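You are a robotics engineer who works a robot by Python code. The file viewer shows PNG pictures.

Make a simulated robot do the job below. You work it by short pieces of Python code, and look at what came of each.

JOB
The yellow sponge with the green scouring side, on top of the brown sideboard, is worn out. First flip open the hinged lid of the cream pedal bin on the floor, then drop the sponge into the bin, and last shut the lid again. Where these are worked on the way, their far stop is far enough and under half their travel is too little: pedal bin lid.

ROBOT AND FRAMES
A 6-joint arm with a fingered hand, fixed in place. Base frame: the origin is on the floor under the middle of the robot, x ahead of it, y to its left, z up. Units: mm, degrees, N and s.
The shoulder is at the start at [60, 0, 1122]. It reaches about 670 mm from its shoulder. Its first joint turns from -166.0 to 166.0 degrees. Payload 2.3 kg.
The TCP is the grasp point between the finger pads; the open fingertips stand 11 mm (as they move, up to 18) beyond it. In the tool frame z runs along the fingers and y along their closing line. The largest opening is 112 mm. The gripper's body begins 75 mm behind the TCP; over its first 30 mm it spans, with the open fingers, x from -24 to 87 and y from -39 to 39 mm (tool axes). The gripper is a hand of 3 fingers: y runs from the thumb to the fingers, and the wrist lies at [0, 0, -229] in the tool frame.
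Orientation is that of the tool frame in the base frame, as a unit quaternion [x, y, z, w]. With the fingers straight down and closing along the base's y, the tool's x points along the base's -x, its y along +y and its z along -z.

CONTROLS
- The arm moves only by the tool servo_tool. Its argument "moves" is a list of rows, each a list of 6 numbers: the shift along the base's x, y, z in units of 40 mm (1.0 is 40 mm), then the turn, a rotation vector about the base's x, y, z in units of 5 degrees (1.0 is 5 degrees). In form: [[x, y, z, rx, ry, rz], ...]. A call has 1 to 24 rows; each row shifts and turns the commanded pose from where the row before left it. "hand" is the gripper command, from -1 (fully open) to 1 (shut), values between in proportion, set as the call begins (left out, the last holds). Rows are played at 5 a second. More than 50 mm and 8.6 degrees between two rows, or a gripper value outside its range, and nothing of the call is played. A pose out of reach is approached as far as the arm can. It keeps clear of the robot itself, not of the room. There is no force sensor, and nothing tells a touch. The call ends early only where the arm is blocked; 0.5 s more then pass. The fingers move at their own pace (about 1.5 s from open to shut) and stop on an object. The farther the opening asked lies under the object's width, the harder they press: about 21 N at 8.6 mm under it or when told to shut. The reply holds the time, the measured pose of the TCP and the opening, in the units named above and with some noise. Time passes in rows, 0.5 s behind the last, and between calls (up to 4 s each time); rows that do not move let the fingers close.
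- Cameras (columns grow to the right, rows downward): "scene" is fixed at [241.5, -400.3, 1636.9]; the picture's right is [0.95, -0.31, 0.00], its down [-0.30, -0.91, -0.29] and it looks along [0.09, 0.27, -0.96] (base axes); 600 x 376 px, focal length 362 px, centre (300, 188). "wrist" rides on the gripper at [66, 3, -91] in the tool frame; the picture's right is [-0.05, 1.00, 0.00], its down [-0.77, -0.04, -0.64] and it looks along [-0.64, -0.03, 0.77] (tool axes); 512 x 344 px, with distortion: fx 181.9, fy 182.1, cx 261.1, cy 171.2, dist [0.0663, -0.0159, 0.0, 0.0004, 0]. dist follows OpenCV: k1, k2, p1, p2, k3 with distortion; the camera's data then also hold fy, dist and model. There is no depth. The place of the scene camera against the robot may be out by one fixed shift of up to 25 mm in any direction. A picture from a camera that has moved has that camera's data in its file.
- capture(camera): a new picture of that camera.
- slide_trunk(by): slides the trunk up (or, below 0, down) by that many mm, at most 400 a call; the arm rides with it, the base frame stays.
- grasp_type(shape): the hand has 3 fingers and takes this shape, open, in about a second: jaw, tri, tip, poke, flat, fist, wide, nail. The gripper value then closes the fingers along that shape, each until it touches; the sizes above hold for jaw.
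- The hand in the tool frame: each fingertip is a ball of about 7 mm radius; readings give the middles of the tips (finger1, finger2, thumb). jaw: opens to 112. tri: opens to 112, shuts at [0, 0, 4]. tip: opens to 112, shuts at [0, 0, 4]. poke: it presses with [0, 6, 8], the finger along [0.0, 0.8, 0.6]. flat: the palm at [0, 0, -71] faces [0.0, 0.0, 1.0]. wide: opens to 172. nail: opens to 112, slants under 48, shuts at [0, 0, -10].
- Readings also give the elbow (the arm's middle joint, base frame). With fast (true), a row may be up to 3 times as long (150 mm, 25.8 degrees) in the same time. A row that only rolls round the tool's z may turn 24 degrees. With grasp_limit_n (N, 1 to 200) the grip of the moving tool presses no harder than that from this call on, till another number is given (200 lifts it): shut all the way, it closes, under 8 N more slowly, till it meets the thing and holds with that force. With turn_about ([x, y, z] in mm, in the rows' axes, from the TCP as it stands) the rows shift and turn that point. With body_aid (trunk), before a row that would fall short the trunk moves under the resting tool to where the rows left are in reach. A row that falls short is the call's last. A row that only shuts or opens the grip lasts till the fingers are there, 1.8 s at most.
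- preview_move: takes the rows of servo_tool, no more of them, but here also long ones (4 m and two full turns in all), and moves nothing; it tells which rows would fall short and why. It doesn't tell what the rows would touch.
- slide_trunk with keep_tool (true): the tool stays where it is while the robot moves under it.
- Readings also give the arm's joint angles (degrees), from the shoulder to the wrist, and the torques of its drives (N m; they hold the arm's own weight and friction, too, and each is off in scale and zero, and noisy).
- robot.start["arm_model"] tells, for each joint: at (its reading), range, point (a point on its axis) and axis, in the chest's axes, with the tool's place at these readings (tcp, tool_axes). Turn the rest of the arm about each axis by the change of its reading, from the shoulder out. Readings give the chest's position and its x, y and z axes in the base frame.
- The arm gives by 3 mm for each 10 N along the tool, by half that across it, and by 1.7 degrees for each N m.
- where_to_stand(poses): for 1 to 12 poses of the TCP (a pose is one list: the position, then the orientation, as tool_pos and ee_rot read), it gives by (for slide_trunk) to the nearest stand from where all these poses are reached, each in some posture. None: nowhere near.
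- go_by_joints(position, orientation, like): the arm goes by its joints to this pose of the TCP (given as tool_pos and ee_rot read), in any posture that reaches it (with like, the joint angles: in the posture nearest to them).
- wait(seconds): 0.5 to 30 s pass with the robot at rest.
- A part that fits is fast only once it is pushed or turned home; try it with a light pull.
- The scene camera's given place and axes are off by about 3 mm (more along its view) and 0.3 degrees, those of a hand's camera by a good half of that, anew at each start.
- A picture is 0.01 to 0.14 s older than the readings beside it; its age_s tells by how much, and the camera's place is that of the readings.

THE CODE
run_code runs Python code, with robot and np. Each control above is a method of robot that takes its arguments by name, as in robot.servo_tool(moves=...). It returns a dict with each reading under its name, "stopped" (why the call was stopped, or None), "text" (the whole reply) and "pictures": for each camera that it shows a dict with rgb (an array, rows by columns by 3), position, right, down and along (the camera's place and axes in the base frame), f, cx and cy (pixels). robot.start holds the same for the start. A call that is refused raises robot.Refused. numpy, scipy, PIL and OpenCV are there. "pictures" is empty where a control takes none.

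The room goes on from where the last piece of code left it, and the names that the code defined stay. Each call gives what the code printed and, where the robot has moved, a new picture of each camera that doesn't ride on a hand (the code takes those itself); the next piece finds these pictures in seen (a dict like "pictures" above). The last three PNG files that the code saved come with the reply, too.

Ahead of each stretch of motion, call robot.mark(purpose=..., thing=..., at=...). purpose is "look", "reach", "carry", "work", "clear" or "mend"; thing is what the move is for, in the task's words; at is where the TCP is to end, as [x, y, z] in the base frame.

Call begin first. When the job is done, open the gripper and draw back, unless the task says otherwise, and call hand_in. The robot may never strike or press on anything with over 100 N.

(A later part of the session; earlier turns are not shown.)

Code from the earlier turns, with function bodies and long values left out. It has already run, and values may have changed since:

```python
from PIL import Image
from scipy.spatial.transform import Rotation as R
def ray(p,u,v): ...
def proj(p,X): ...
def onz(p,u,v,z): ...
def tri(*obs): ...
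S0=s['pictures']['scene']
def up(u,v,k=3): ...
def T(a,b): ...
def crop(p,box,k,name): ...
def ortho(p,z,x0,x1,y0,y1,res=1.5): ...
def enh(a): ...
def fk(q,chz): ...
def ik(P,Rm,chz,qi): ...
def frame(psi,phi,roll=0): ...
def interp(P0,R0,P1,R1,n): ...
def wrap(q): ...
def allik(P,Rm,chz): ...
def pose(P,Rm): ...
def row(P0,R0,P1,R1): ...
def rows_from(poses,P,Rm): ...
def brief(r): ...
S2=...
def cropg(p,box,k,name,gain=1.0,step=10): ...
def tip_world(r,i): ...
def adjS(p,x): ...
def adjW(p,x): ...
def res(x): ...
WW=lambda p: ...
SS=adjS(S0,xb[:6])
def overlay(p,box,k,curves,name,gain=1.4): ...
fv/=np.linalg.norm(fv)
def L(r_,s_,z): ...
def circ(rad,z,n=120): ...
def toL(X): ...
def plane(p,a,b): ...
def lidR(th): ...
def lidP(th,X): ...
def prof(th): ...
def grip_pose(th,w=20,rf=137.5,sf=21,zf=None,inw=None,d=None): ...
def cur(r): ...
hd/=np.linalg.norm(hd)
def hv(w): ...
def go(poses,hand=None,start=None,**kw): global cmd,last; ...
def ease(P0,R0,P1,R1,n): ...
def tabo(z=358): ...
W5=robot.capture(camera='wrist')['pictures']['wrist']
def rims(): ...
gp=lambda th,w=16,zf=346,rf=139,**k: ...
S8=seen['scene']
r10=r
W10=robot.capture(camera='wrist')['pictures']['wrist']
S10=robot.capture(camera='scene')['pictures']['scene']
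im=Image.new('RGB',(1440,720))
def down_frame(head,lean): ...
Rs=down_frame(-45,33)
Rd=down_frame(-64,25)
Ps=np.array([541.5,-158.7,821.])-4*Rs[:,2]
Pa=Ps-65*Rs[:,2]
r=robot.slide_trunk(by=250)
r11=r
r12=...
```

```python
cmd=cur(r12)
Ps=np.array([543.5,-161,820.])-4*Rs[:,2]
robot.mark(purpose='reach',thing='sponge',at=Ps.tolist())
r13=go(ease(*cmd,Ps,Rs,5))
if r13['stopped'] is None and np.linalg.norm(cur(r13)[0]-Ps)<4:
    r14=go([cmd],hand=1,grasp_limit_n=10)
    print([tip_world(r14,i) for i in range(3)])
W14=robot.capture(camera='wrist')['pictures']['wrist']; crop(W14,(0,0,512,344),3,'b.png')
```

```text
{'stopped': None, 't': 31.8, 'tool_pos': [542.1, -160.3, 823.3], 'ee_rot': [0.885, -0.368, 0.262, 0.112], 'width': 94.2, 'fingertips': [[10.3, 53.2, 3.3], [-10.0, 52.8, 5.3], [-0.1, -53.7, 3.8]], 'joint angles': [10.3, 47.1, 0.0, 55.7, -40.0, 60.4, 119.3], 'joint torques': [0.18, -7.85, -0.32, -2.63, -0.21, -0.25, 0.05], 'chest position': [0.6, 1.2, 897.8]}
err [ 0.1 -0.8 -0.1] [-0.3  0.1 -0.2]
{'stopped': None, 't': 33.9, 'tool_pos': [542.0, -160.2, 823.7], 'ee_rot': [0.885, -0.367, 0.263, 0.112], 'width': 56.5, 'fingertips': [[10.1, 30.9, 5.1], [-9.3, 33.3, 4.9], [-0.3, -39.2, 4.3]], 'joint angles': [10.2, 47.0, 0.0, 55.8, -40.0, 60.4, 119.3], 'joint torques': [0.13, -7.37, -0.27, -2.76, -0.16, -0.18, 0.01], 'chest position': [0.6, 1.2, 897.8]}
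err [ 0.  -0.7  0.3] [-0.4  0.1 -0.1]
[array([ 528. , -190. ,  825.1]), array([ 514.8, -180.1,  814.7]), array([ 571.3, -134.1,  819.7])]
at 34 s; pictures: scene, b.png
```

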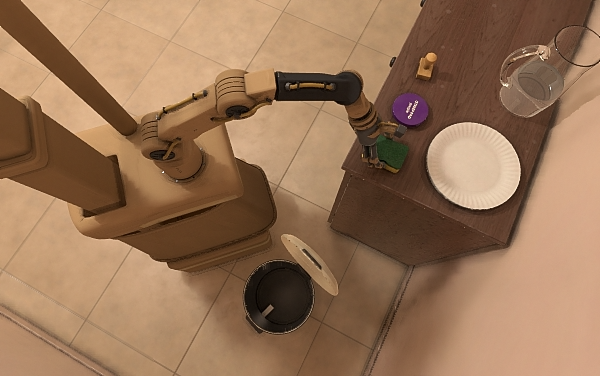

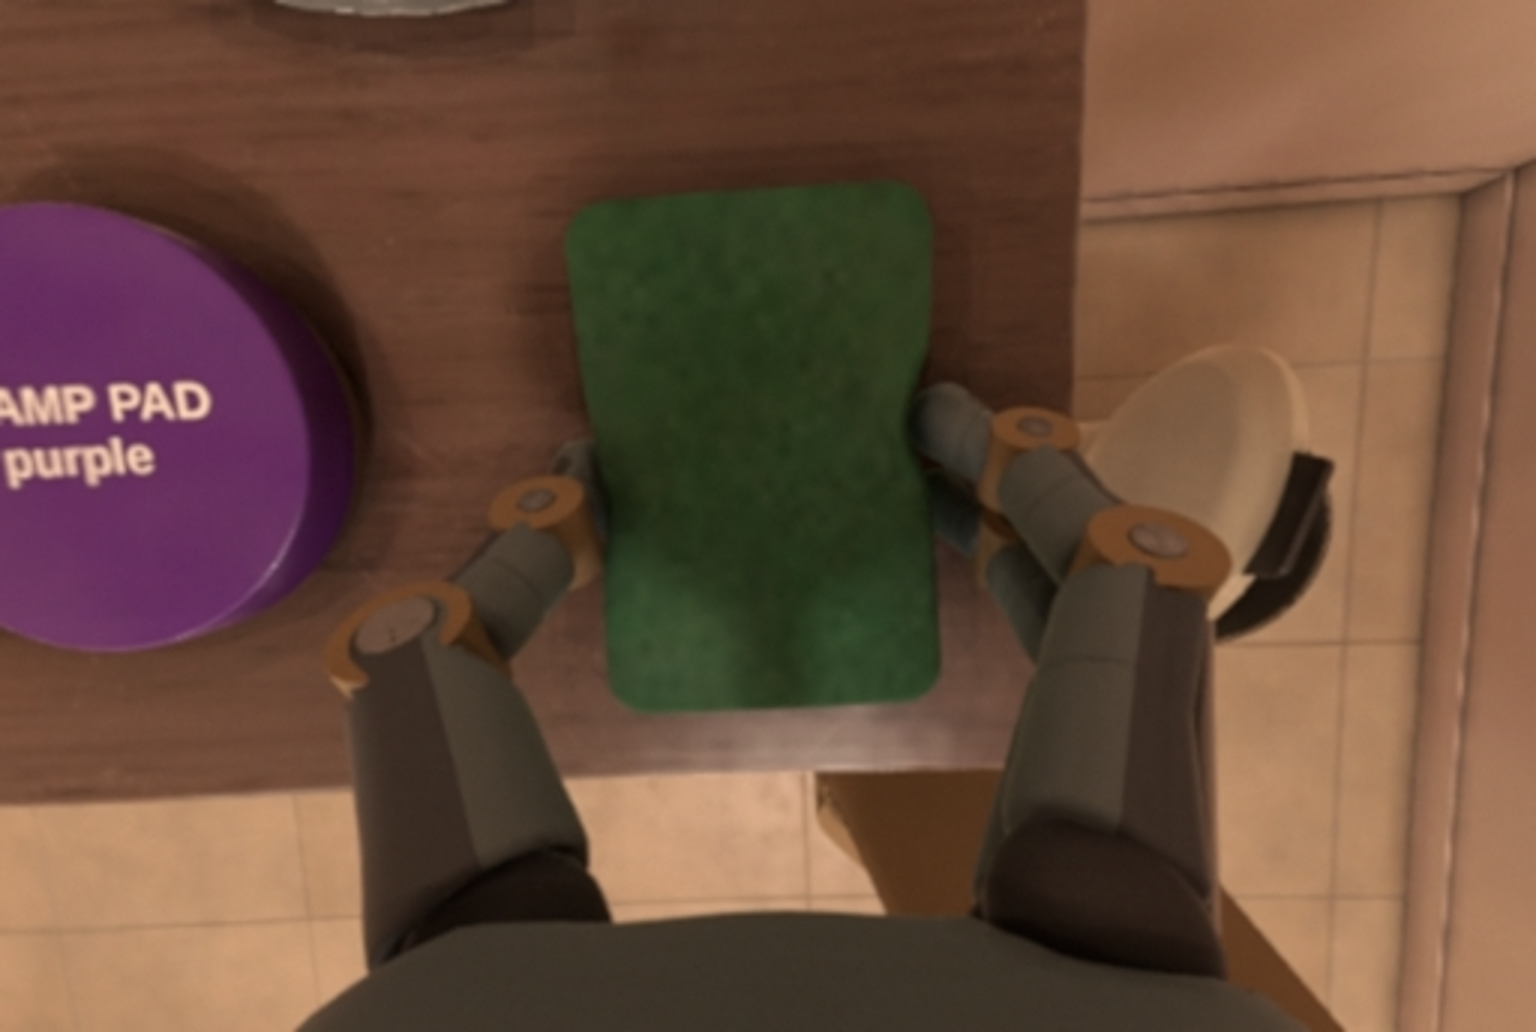

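```python
def spline(P0,R0,ctrl,R1,n,r0=0.0,r1=1.0):
    from math import comb
    Q=[np.array(P0,float)]+[np.array(c,float) for c in ctrl]; m=len(Q)-1
    ts=np.linspace(0,1,400); B=np.array([sum(comb(m,i)*(1-t)**(m-i)*t**i*Q[i] for i in range(m+1)) for t in ts])
    sl=np.r_[0,np.cumsum(np.linalg.norm(np.diff(B,axis=0),axis=1))]; sl/=sl[-1]
    rv=R.from_matrix(R1@R0.T).as_rotvec(); out=[]
    for k in range(1,n+1):
        t=k/n; t=0.4*t+0.6*(3*t*t-2*t**3)
        u=np.clip((t-r0)/(r1-r0),0,1)
        out.append((np.array([np.interp(t,sl,B[:,j]) for j in range(3)]),R.from_rotvec(rv*u).as_matrix()@R0))
    return out
Rd=down_frame(-64,8); Pd=L(8,4,648)
path=spline(*cmd,[cmd[0]+[-15,10,150],[215,-385,900],Pd],Rd,20,0.08,0.9)
CH0=np.array(r14['chest position']); CA=np.array(r14['chest axes']).T
q=np.array(r14['joint angles'])
for P,Rm in path:
    q,e=ik(P,Rm,897.8,q); print(P,toL(P)[0].round(),q,round(e,1))
rows=rows_from(path,*cmd); print(max(np.linalg.norm(x[:3])*40 for x in rows))
print(robot.preview_move(moves=rows)['text'])
```

```text
[ 539.5 -159.3  837.7] -426.0 [ 10.5  45.1   0.   55.2 -39.5  62.9 116.8] 0.0
[ 532.7 -161.7  855.6] -419.0 [ 11.   42.6   0.   55.1 -39.4  65.6 114.1] 0.0
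[ 519.3 -168.7  873.8] -404.0 [ 12.5  38.9   0.   56.5 -38.7  68.1 110.9] 0.0
[ 499.4 -180.7  888.2] -381.0 [ 15.2  35.    0.   58.8 -37.2  70.6 107.1] 0.0
[ 474.7 -196.6  897.2] -351.0 [ 19.   30.6   0.   62.9 -35.   71.4 103.5] 0.0
[ 447.1 -215.   900.6] -319.0 [ 23.6  26.6   0.   67.8 -32.3  71.1  99.6] 0.0
[ 417.7 -234.9  899. ] -283.0 [ 29.   23.3   0.   72.5 -29.2  70.3  95.2] 0.0
[ 387.5 -255.6  892.9] -247.0 [ 34.9  21.    0.   76.8 -25.9  69.2  90.3] 0.0
[ 357.2 -276.4  882.5] -211.0 [ 41.1  20.    0.   80.2 -22.8  67.9  85.2] 0.0
[ 327.4 -296.8  868.3] -175.0 [ 47.3  20.4   0.   82.8 -20.   66.5  80.2] 0.0
[ 298.9 -316.1  850.5] -141.0 [ 53.2  22.    0.   84.5 -17.6  64.8  75.6] 0.0
[ 272.3 -334.   829.6] -109.0 [ 58.5  24.7   0.   85.3 -15.6  63.   71.7] 0.0
[ 248.2 -349.8  806.1] -81.0 [ 63.   28.4   0.   85.2 -14.2  61.   68.8] 0.0
[ 227.2 -363.1  780.7] -56.0 [ 66.6  32.8   0.   84.4 -13.2  58.9  66.8] 0.0
[ 209.7 -373.8  754.4] -36.0 [ 69.5  37.6   0.   83.1 -12.6  56.9  65.8] 0.0
[ 195.8 -381.8  728.2] -20.0 [ 71.5  42.5   0.   81.2 -12.4  55.   65.6] 0.0
[ 185.4 -387.2  703.3] -8.0 [ 73.   47.2   0.   79.3 -12.2  53.2  65.8] 0.0
[ 178.2 -390.5  681. ] 0.0 [ 74.2  50.6   0.   79.4 -10.7  49.1  65.4] 0.0
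[ 173.4 -392.2  662.3] 5.0 [75.  53.5  0.  79.2 -9.5 45.9 65.3] 0.0
[ 170.6 -392.9  648. ] 8.0 [75.4 55.8  0.  78.9 -8.6 43.5 65.3] 0.0
38.77599000778772
every row is in reach
fingertips at the last pose, as now bent (base frame): [[148.0, -416.0, 644.0], [137.0, -399.0, 642.0], [206.0, -376.0, 644.0]]
at 34 s; pictures: scene
```

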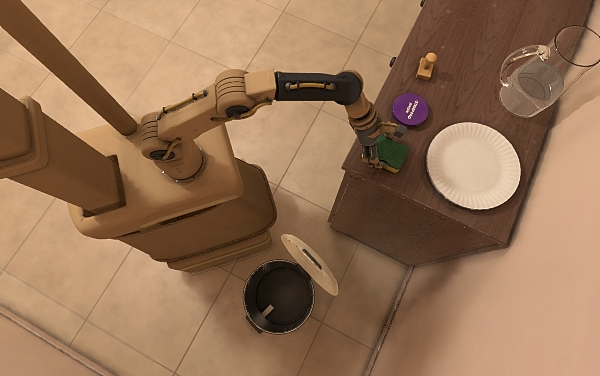

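```python
robot.mark(purpose='carry',thing='sponge',at=L(8,4,400).tolist())
r15=go(path)
if r15['stopped'] is None and np.linalg.norm(cur(r15)[0]-Pd)<6 and r15['width']>45:
    r16=robot.slide_trunk(by=-248); brief(r16)
    W16=robot.capture(camera='wrist')['pictures']['wrist']
    overlay(WW(W16),(0,0,512,344),3,[(circ(124,344),'lime')],'b.png',1.3)
```

```text
{'stopped': None, 't': 39.0, 'tool_pos': [171.0, -396.2, 646.8], 'ee_rot': [0.847, -0.526, 0.06, 0.039], 'width': 24.0, 'fingertips': [[10.3, -1.9, 3.9], [-10.2, 1.9, 4.8], [0.2, -39.4, 3.3]], 'joint angles': [75.0, 56.3, 0.0, 78.3, -8.8, 43.4, 65.6], 'joint torques': [0.2, -7.57, -0.33, -2.27, 0.04, 0.0, 0.03], 'chest position': [-0.1, 0.4, 897.8]}
err [ 0.4 -3.3 -1.2] [-0.3  0.1  0.3]
at 39 s; pictures: scene
```

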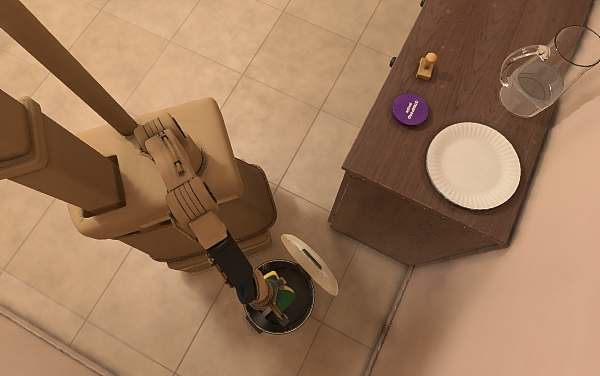

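```python
W15=robot.capture(camera='wrist')['pictures']['wrist']
overlay(WW(W15),(0,0,512,344),3,[(circ(124,344),'lime')],'b.png',1.3)
cropg(seen['scene'],(220,220,350,350),7,'c.png',1.4)
```

```text
at 39 s; pictures: b.png, c.png
```

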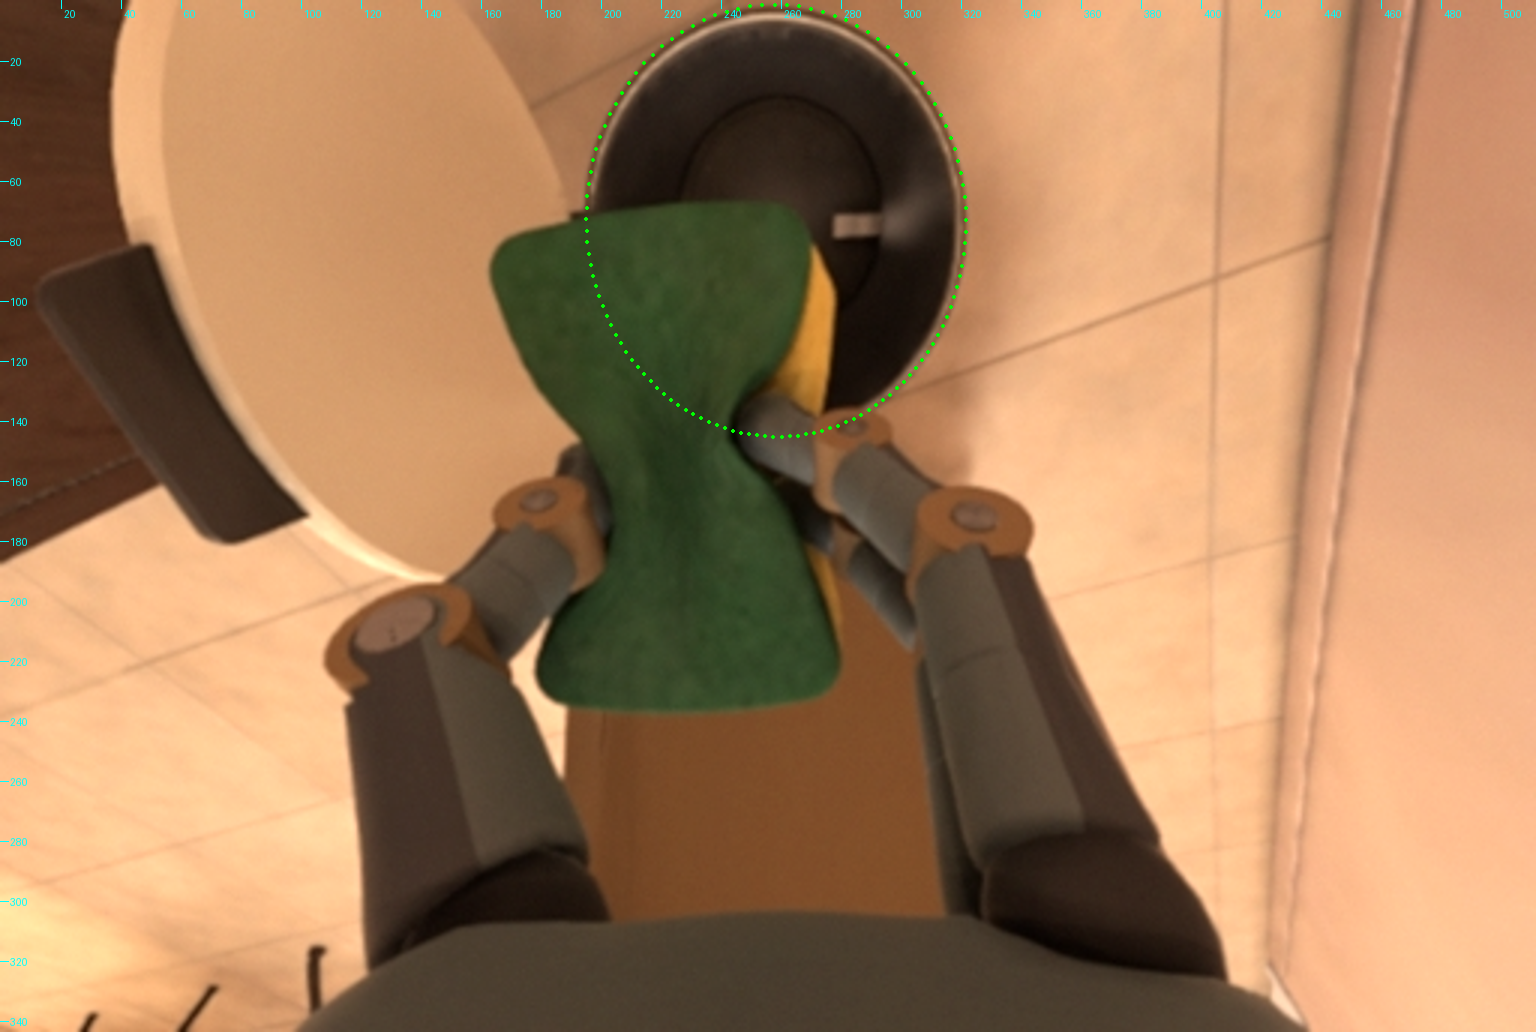

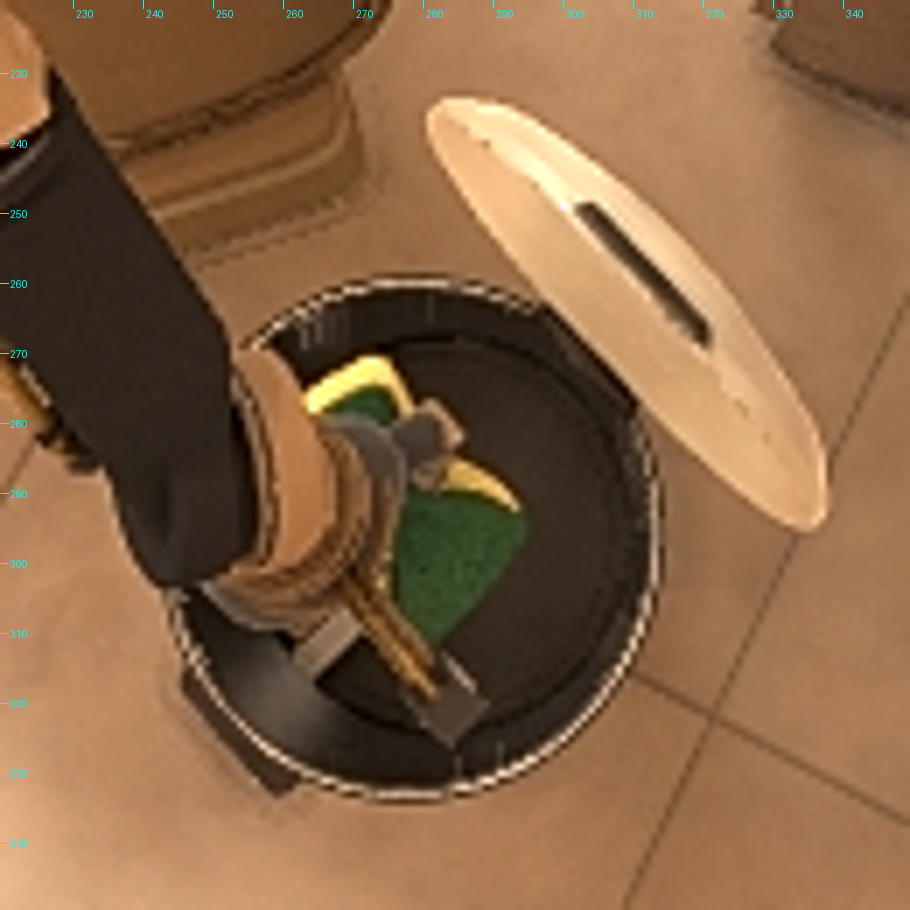

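```python
robot.mark(purpose='carry',thing='sponge',at=[171,-396,399])
r16=robot.slide_trunk(by=-248); brief(r16)
if r16['stopped'] is None:
    cmd=cur(r16)
    robot.mark(purpose='clear',thing='sponge',at=cmd[0].tolist())
    r17=go([cmd],hand=hv(96))
W17=robot.capture(camera='wrist')['pictures']['wrist']
overlay(WW(W17),(0,0,512,344),3,[(circ(124,344),'lime')],'b.png',1.5)
```

```text
{'stopped': None, 't': 42.6, 'tool_pos': [172.5, -394.6, 399.8], 'ee_rot': [0.847, -0.526, 0.06, 0.039], 'width': 24.0, 'fingertips': [[10.3, -1.9, 3.9], [-10.2, 1.9, 4.8], [0.2, -39.4, 3.3]], 'joint angles': [75.0, 56.2, 0.0, 78.5, -8.9, 43.4, 65.7], 'joint torques': [0.2, -6.87, -0.34, -2.49, 0.13, -0.1, 0.04], 'chest position': [-0.1, -0.0, 651.8]}
{'stopped': None, 't': 43.9, 'tool_pos': [172.5, -394.6, 399.4], 'ee_rot': [0.847, -0.526, 0.06, 0.039], 'width': 96.3, 'fingertips': [[10.2, 55.1, 4.0], [-9.7, 55.6, 4.1], [-0.2, -55.9, 3.8]], 'joint angles': [75.0, 56.2, 0.0, 78.5, -8.8, 43.3, 65.7], 'joint torques': [0.09, -7.2, -0.36, -2.14, 0.04, -0.02, 0.0], 'chest position': [-0.1, -0.0, 651.8]}
err [ 0.   0.  -0.4] [0. 0. 0.]
at 44 s; pictures: scene, b.png
```

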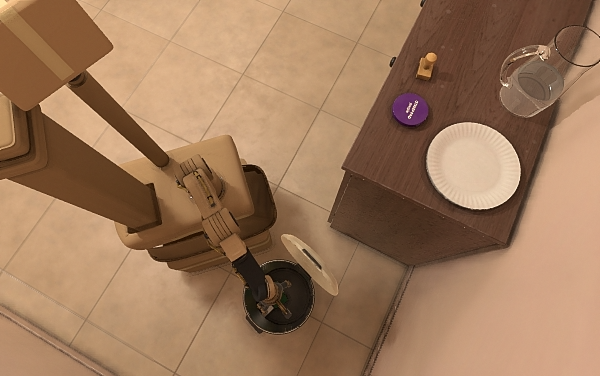

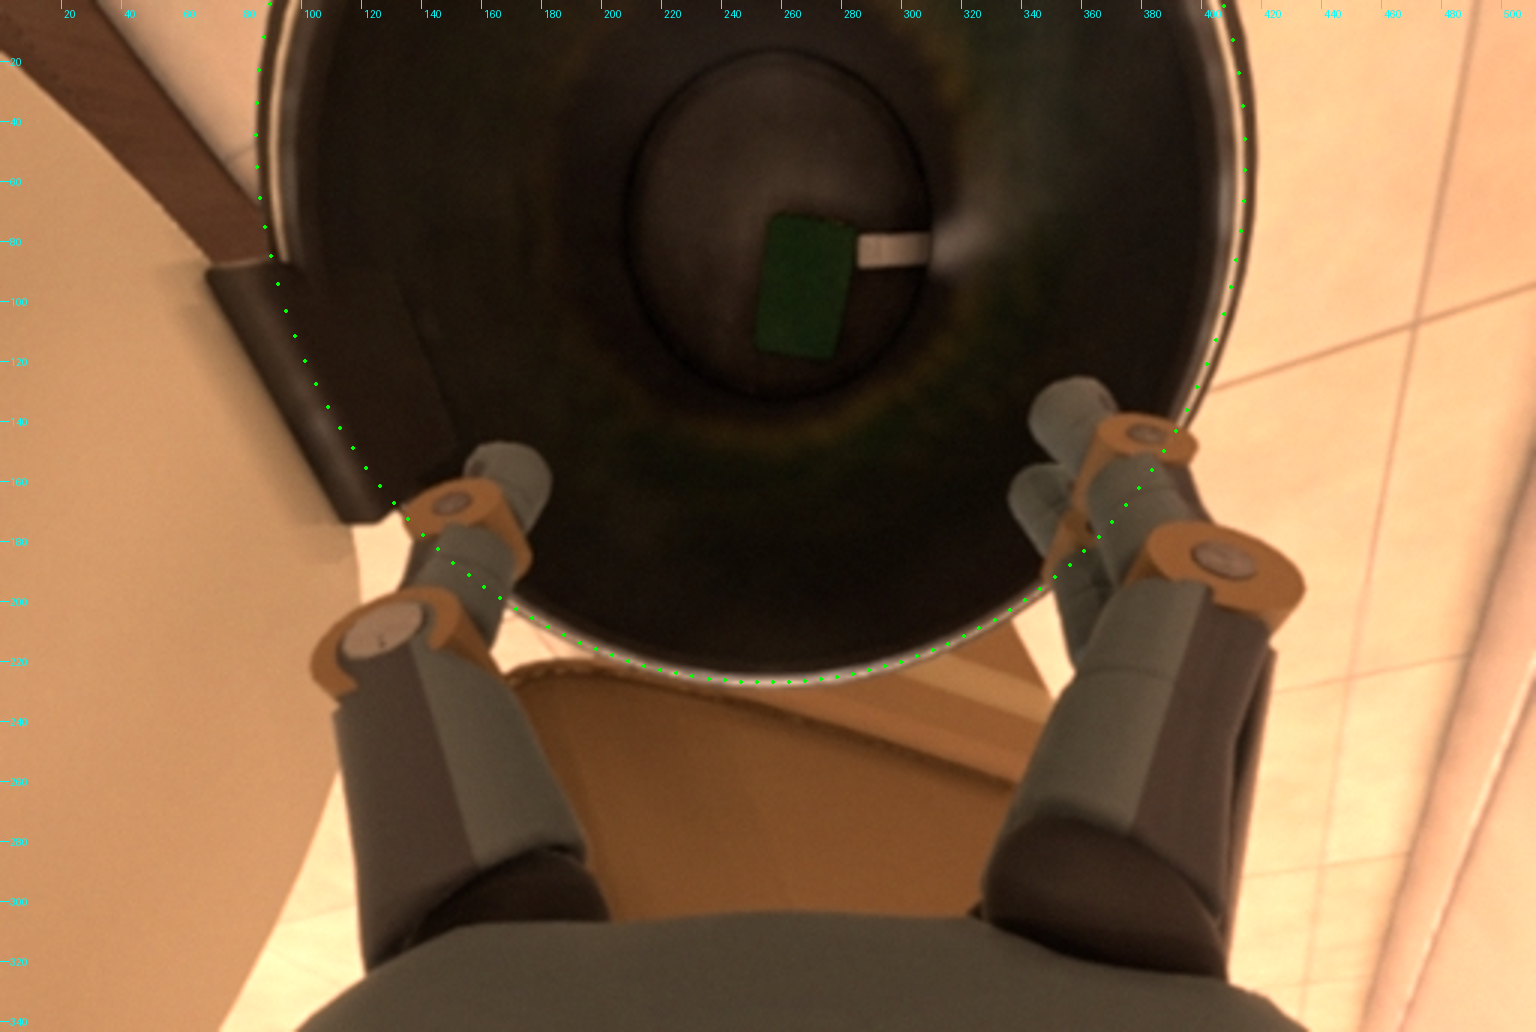

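```python
CH0=np.array(r17['chest position']); CA=np.array(r17['chest axes']).T; CZ=CH0[2]
Pt,Rt=gp(91.2); Ptop=Pt+[0,0,32]
path=spline(*cmd,[cmd[0]+[0,0,215],Ptop+70*fv+[0,0,45],Ptop],Rt,14,0.0,0.9)
q=np.array(r17['joint angles']); ok=True
for P,Rm in path:
    q,e=ik(P,Rm,CZ,q); th_=toL(P+Rm@[0,-30,4]); lo=min((P+Rm@np.array(v))[2] for v in([-10,23,4],[0,-23,4]))-7
    print(toL(P),th_[0].round(),lo.round(),q,round(e,1))
    if th_[0]<-95 and lo<626: ok=False
pv=robot.preview_move(moves=rows_from(path+[(Pt,Rt)]+[gp(t) for t in range(80,-1,-10)],*cmd))['text']; print(pv,ok)
if ok and pv.startswith('every'):
    robot.mark(purpose='reach',thing='pedal bin lid',at=Pt.tolist())
    r18=go(path,hand=hv(32))
    W18=robot.capture(camera='wrist')['pictures']['wrist']
    overlay(WW(W18),(0,0,512,344),3,[(circ(124,344),'lime'),([lidP(92.5,x) for x in tabo(357)],'cyan')],'b.png',1.3)
```

```text
[  6.9   1.6 412.7] -23.0 400.0 [75.  53.5  0.  80.6 -8.6 43.1 65.6] 0.0
[  6.4   1.7 431.1] -24.0 419.0 [75.1 49.7  0.  82.9 -8.5 43.5 65.3] 0.0
[  5.1   1.9 454. ] -25.0 441.0 [75.  45.1  0.  85.2 -8.5 44.4 65. ] 0.0
[  2.7   2.2 480.4] -27.0 467.0 [74.8 40.1  0.  87.2 -8.8 46.  64.7] 0.0
[ -1.5   2.8 509.4] -31.0 496.0 [74.2 34.9  0.  88.7 -9.4 48.3 64.7] 0.0
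[ -7.9   3.6 539.8] -38.0 526.0 [ 73.4  29.8   0.   89.4 -10.4  51.2  65. ] 0.0
[-17.2   4.8 570.4] -47.0 557.0 [ 71.9  25.    0.   89.4 -11.9  54.5  65.9] 0.0
[-30.    6.3 599.7] -60.0 586.0 [ 69.8  20.7   0.   88.7 -13.8  57.9  67.7] 0.0
[-47.    8.1 625.7] -77.0 611.0 [ 66.7  17.2   0.   87.7 -16.2  61.   70.6] 0.0
[-68.3  10.1 645.4] -98.0 631.0 [ 62.7  14.4   0.   87.1 -19.   62.9  74.9] 0.0
[-92.5  11.9 655.8] -122.0 641.0 [ 57.8  12.8   0.   87.4 -21.8  62.9  80.9] 0.0
[-115.3   13.   656.1] -145.0 641.0 [ 53.2  12.3   0.   88.6 -24.3  61.2  87.4] 0.0
[-132.8   13.5  650.6] -163.0 636.0 [ 49.8  13.2   0.   88.8 -26.1  60.5  92. ] 0.0
[-144.1   13.6  644.4] -174.0 630.0 [ 47.7  14.1   0.   89.2 -27.1  59.4  95.3] 0.0
every row is in reach
fingertips at the last pose, as now bent (base frame): [[20.0, -443.0, 309.0], [31.0, -426.0, 309.0], [61.0, -460.0, 411.0]] True
{'stopped': None, 't': 47.1, 'tool_pos': [302.0, -316.7, 642.5], 'ee_rot': [0.823, -0.517, 0.193, 0.137], 'width': 32.7, 'fingertips': [[9.1, 23.1, 3.4], [-9.9, 22.5, 3.8], [-0.3, -24.7, 3.2]], 'joint angles': [47.5, 14.5, 0.0, 88.6, -27.7, 60.1, 95.8], 'joint torques': [0.61, -5.34, -0.23, -2.63, -0.04, -0.25, 0.0], 'chest position': [0.1, 0.4, 651.8]}
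err [-1.2  1.1 -1.9] [ 0.2  0.4 -0.5]
at 47 s; pictures: scene, b.png
```

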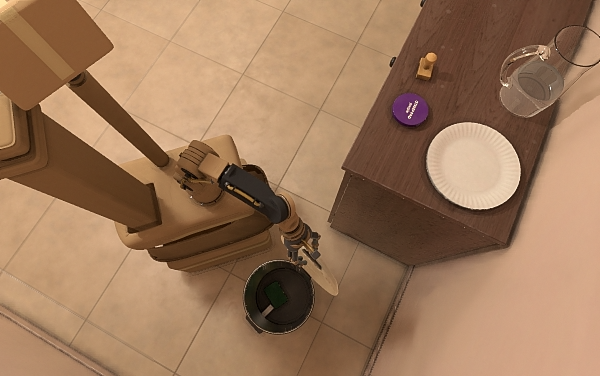

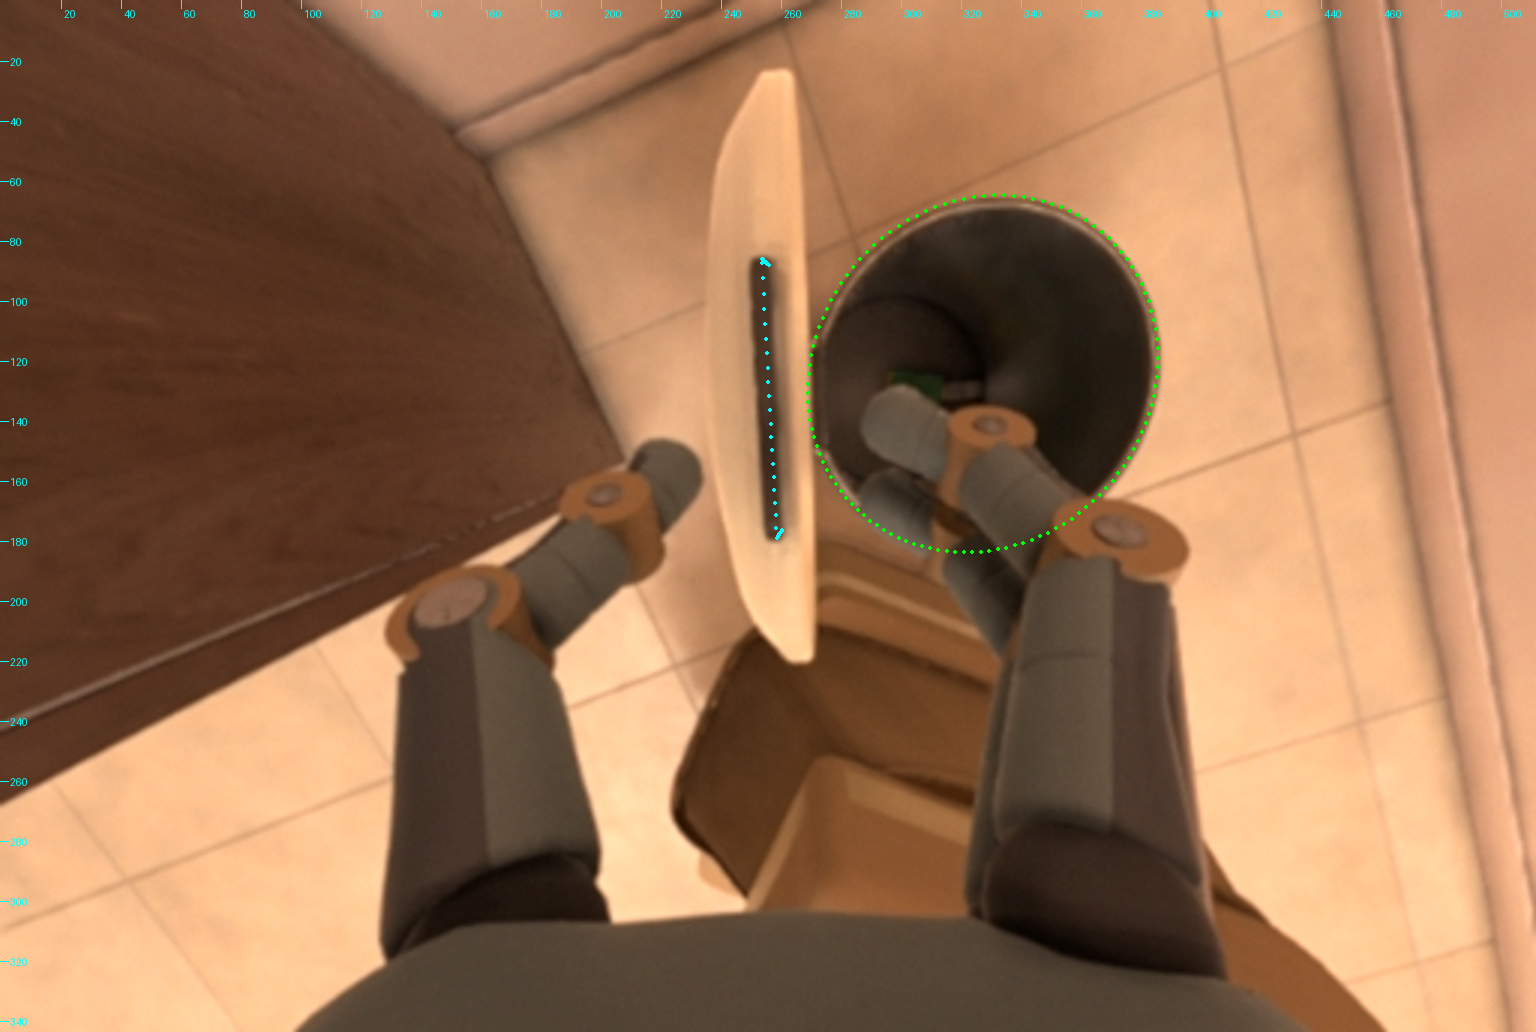

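```python
cmd=cur(r18)
gc=lambda th,**k: gp(th,rf=float(np.interp(th,[60,80],[138.5,137])),**k)
Pt,Rt=gc(91.2)
robot.mark(purpose='reach',thing='pedal bin lid',at=Pt.tolist())
r19=go(ease(*cmd,Pt,Rt,3))
if r19['stopped'] is None and np.linalg.norm(cur(r19)[0]-Pt)<4:
    ths=[90.3,88.5,86,83,79.5,75.5,71.5,67.5,63.5,59.5,55.5,51.5,47.5,43.5,39.5,35.5,31.5,27.5,23.7,20,16.5,13.3,10.7,9]
    robot.mark(purpose='work',thing='pedal bin lid',at=gc(0)[0].tolist())
    r20=go([gc(t) for t in ths],hand=hv(16))
    W20=robot.capture(camera='wrist')['pictures']['wrist']
    overlay(WW(W20),(0,0,512,344),3,[(circ(124,344),'lime'),([lidP(9,x) for x in tabo(357)],'cyan')],'b.png',1.3)
```

```text
{'stopped': None, 't': 48.0, 'tool_pos': [301.8, -318.6, 613.6], 'ee_rot': [0.824, -0.512, 0.201, 0.134], 'width': 32.7, 'fingertips': [[9.1, 23.1, 3.4], [-9.9, 22.5, 3.8], [-0.3, -24.7, 3.2]], 'joint angles': [47.9, 15.7, 0.0, 95.7, -25.4, 49.6, 100.0], 'joint torques': [-0.21, -4.65, -0.35, -2.59, -0.06, -0.23, 0.03], 'chest position': [-0.0, 0.4, 651.8]}
err [-1.4 -0.8  3.2] [-0.1 -0.5  0.2]
{'stopped': None, 't': 53.4, 'tool_pos': [48.1, -442.7, 404.3], 'ee_rot': [-0.457, 0.702, -0.495, 0.229], 'width': 14.9, 'fingertips': [[9.6, 15.2, 4.9], [-9.4, 14.7, 6.1], [-0.3, -16.3, 4.1]], 'joint angles': [119.5, 83.3, 0.0, 59.9, 53.4, 82.4, 7.8], 'joint torques': [-0.3, -8.24, -0.36, -1.76, 0.52, 0.67, -0.02], 'chest position': [-2.2, -0.9, 652.0]}
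err [ 0.9 -1.1  1.1] [-0.4 -0.3 -0.1]
at 53 s; pictures: scene, b.png
```

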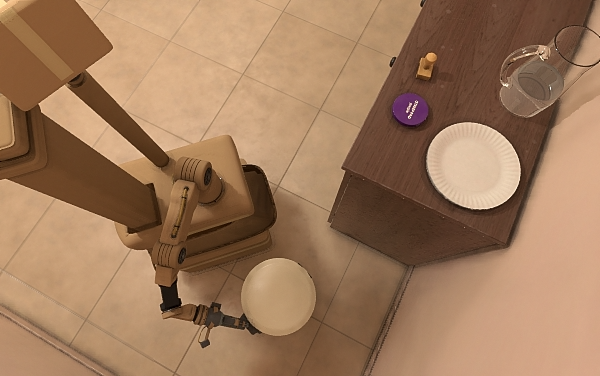

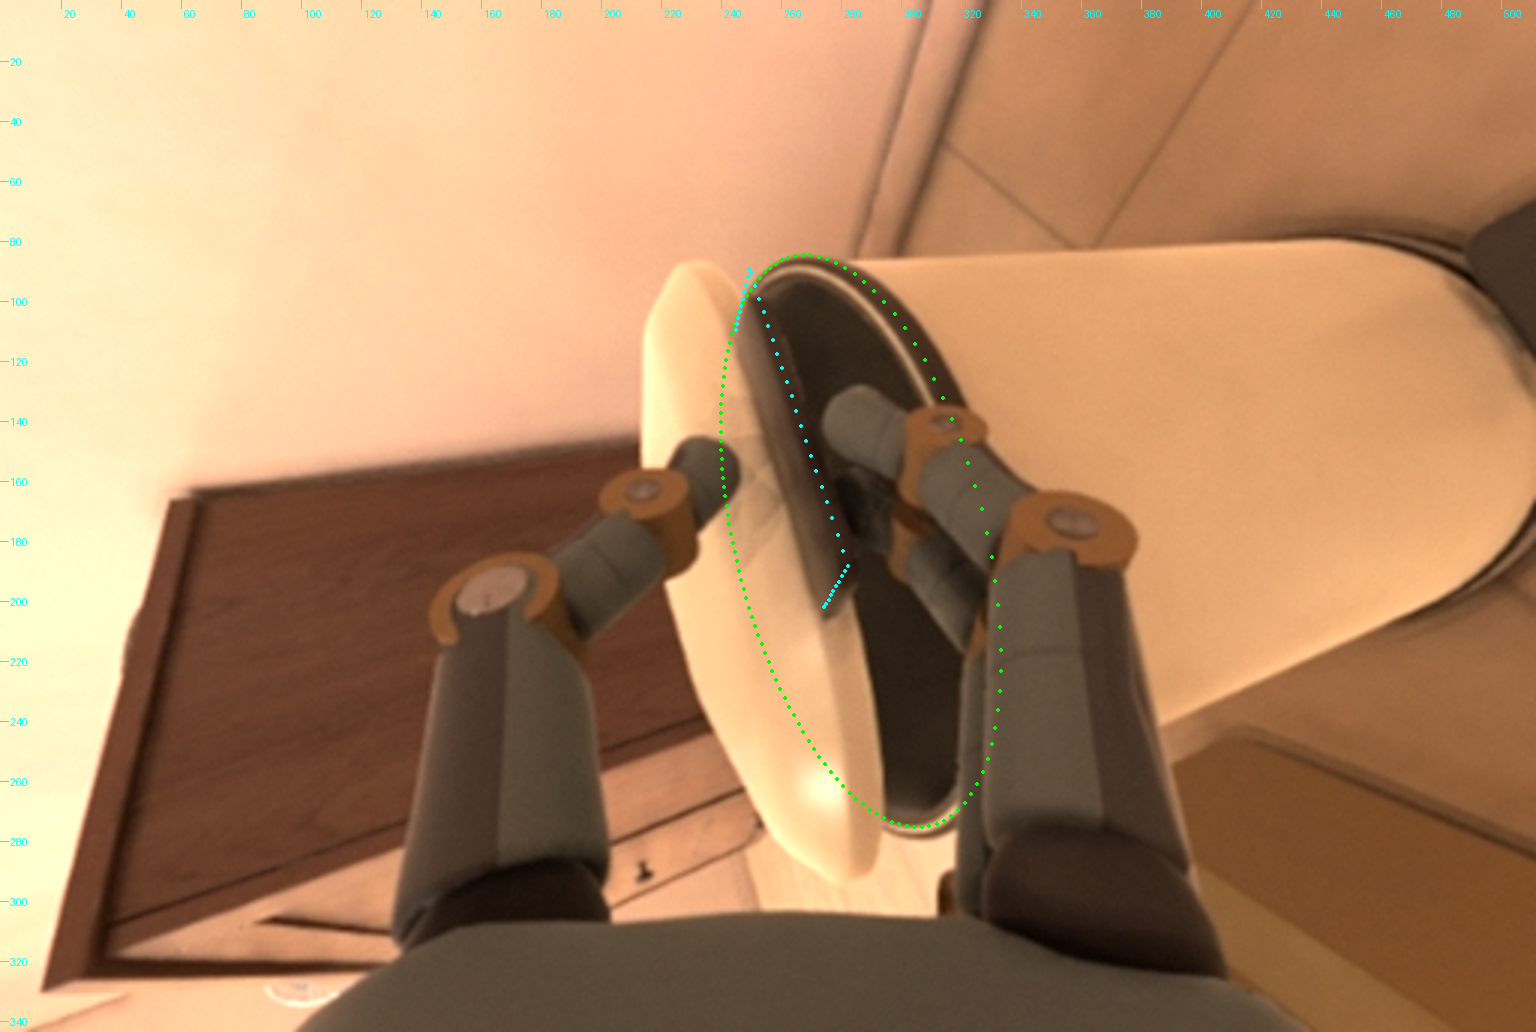

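```python
cmd=cur(r20)
Pe,Re=gc(0,zf=340)
robot.mark(purpose='work',thing='pedal bin lid',at=Pe.tolist())
r21=go([gc(7),gc(4.6),gc(2.4),gc(0.7),gc(0,zf=343.5),(Pe,Re)])
W21=robot.capture(camera='wrist')['pictures']['wrist']
print([toL(tip_world(r21,i)) for i in range(3)])
a=overlay(WW(W5),(190,70,350,260),5,[(tabo(357),'cyan')],None,1.4); b=overlay(WW(W21),(190,70,350,260),5,[(tabo(357),'cyan')],None,1.4)
im=Image.new('RGB',(1600,950)); im.paste(a,(0,0)); im.paste(b,(800,0)); im.save('c.png')
```

```text
{'stopped': None, 't': 54.9, 'tool_pos': [40.8, -444.7, 355.8], 'ee_rot': [-0.383, 0.74, -0.491, 0.253], 'width': 15.4, 'fingertips': [[9.6, 15.2, 4.9], [-10.5, 14.3, 3.7], [-0.3, -16.3, 4.1]], 'joint angles': [120.5, 96.6, 0.0, 46.5, 55.9, 81.7, 16.3], 'joint torques': [0.08, -7.84, -0.33, -1.66, 0.47, 0.42, -0.03], 'chest position': [-2.2, -0.8, 652.0]}
err [-0.7 -0.3  0.4] [-0.1 -0.  -0.2]
[array([156.5,  10.7, 339.9]), array([139.2,  21. , 341.2]), array([142.2,   5.4, 369.2])]
at 55 s; pictures: scene, c.png
```

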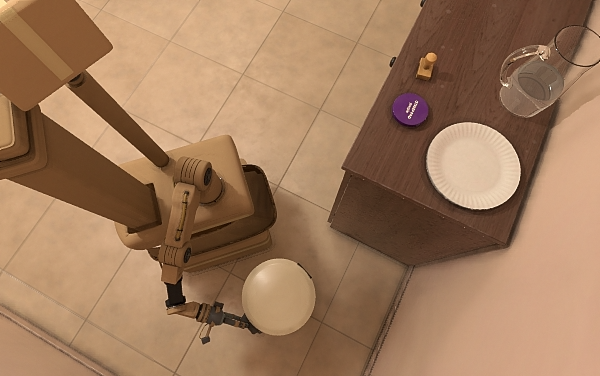

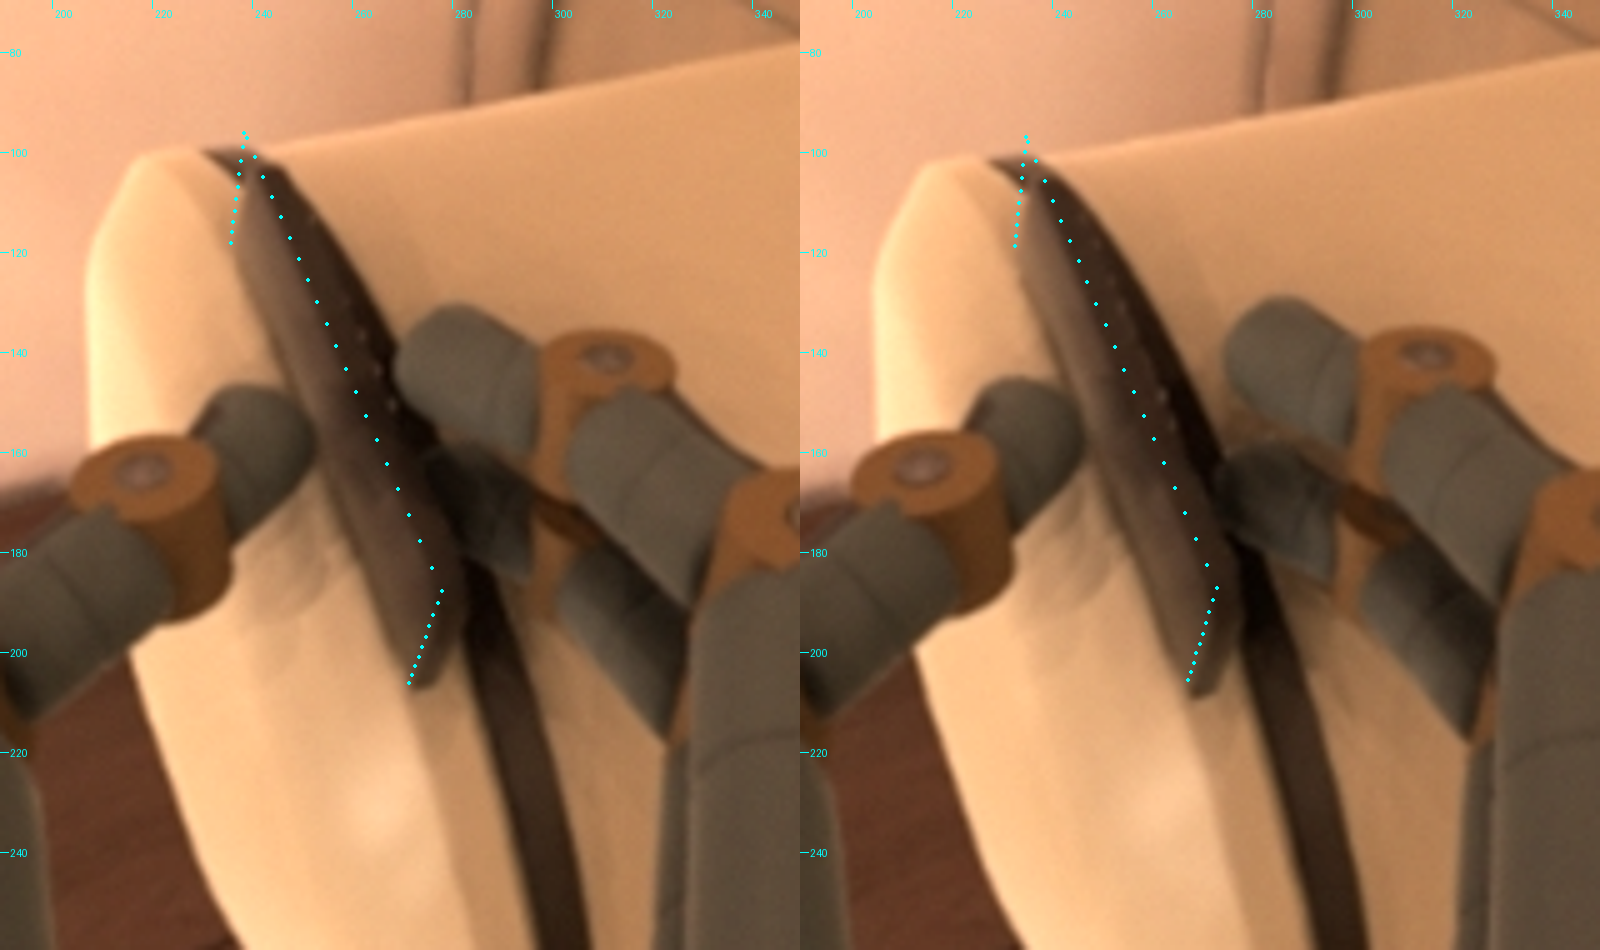

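```python
Pend=np.array([-30,-395,450.])
path=spline(*cmd,[cmd[0]-70*hd+[0,0,2],Pend],frame(-31,26),7,0.2,1.0)
robot.mark(purpose='clear',thing='pedal bin lid',at=Pend.tolist())
r22=go(path,hand=-1,grasp_limit_n=200)
W22=robot.capture(camera='wrist')['pictures']['wrist']; S22=robot.capture(camera='scene')['pictures']['scene']
overlay(WW(W22),(0,0,512,344),3,[(tabo(357),'cyan')],'b.png',1.2)
im=Image.new('RGB',(1520,1400)); 
im.paste(cropg(S0,(220,0,600,350),2,None,1.1,50),(0,0)); im.paste(cropg(S22,(220,0,600,350),2,None,1.1,50),(760,0))
im.paste(cropg(S2,(230,250,330,350),7,None,1.3),(0,700)); im.paste(cropg(S22,(230,250,330,350),7,None,1.3),(760,700)); im.save('c.png')
```

```text
{'stopped': None, 't': 56.7, 'tool_pos': [-30.6, -395.3, 450.5], 'ee_rot': [-0.418, 0.737, -0.463, 0.261], 'width': 110.9, 'fingertips': [[9.6, 62.5, 4.1], [-9.6, 62.0, 5.5], [0.3, -62.6, 2.2]], 'joint angles': [132.7, 74.1, 0.0, 63.2, 35.8, 94.0, 14.3], 'joint torques': [0.16, -7.18, -0.26, -2.17, 0.35, 0.54, -0.04], 'chest position': [-2.4, -0.7, 652.0]}
err [-0.6 -0.3  0.5] [-0.2 -0.1  0. ]
at 57 s; pictures: scene, b.png, c.png
```

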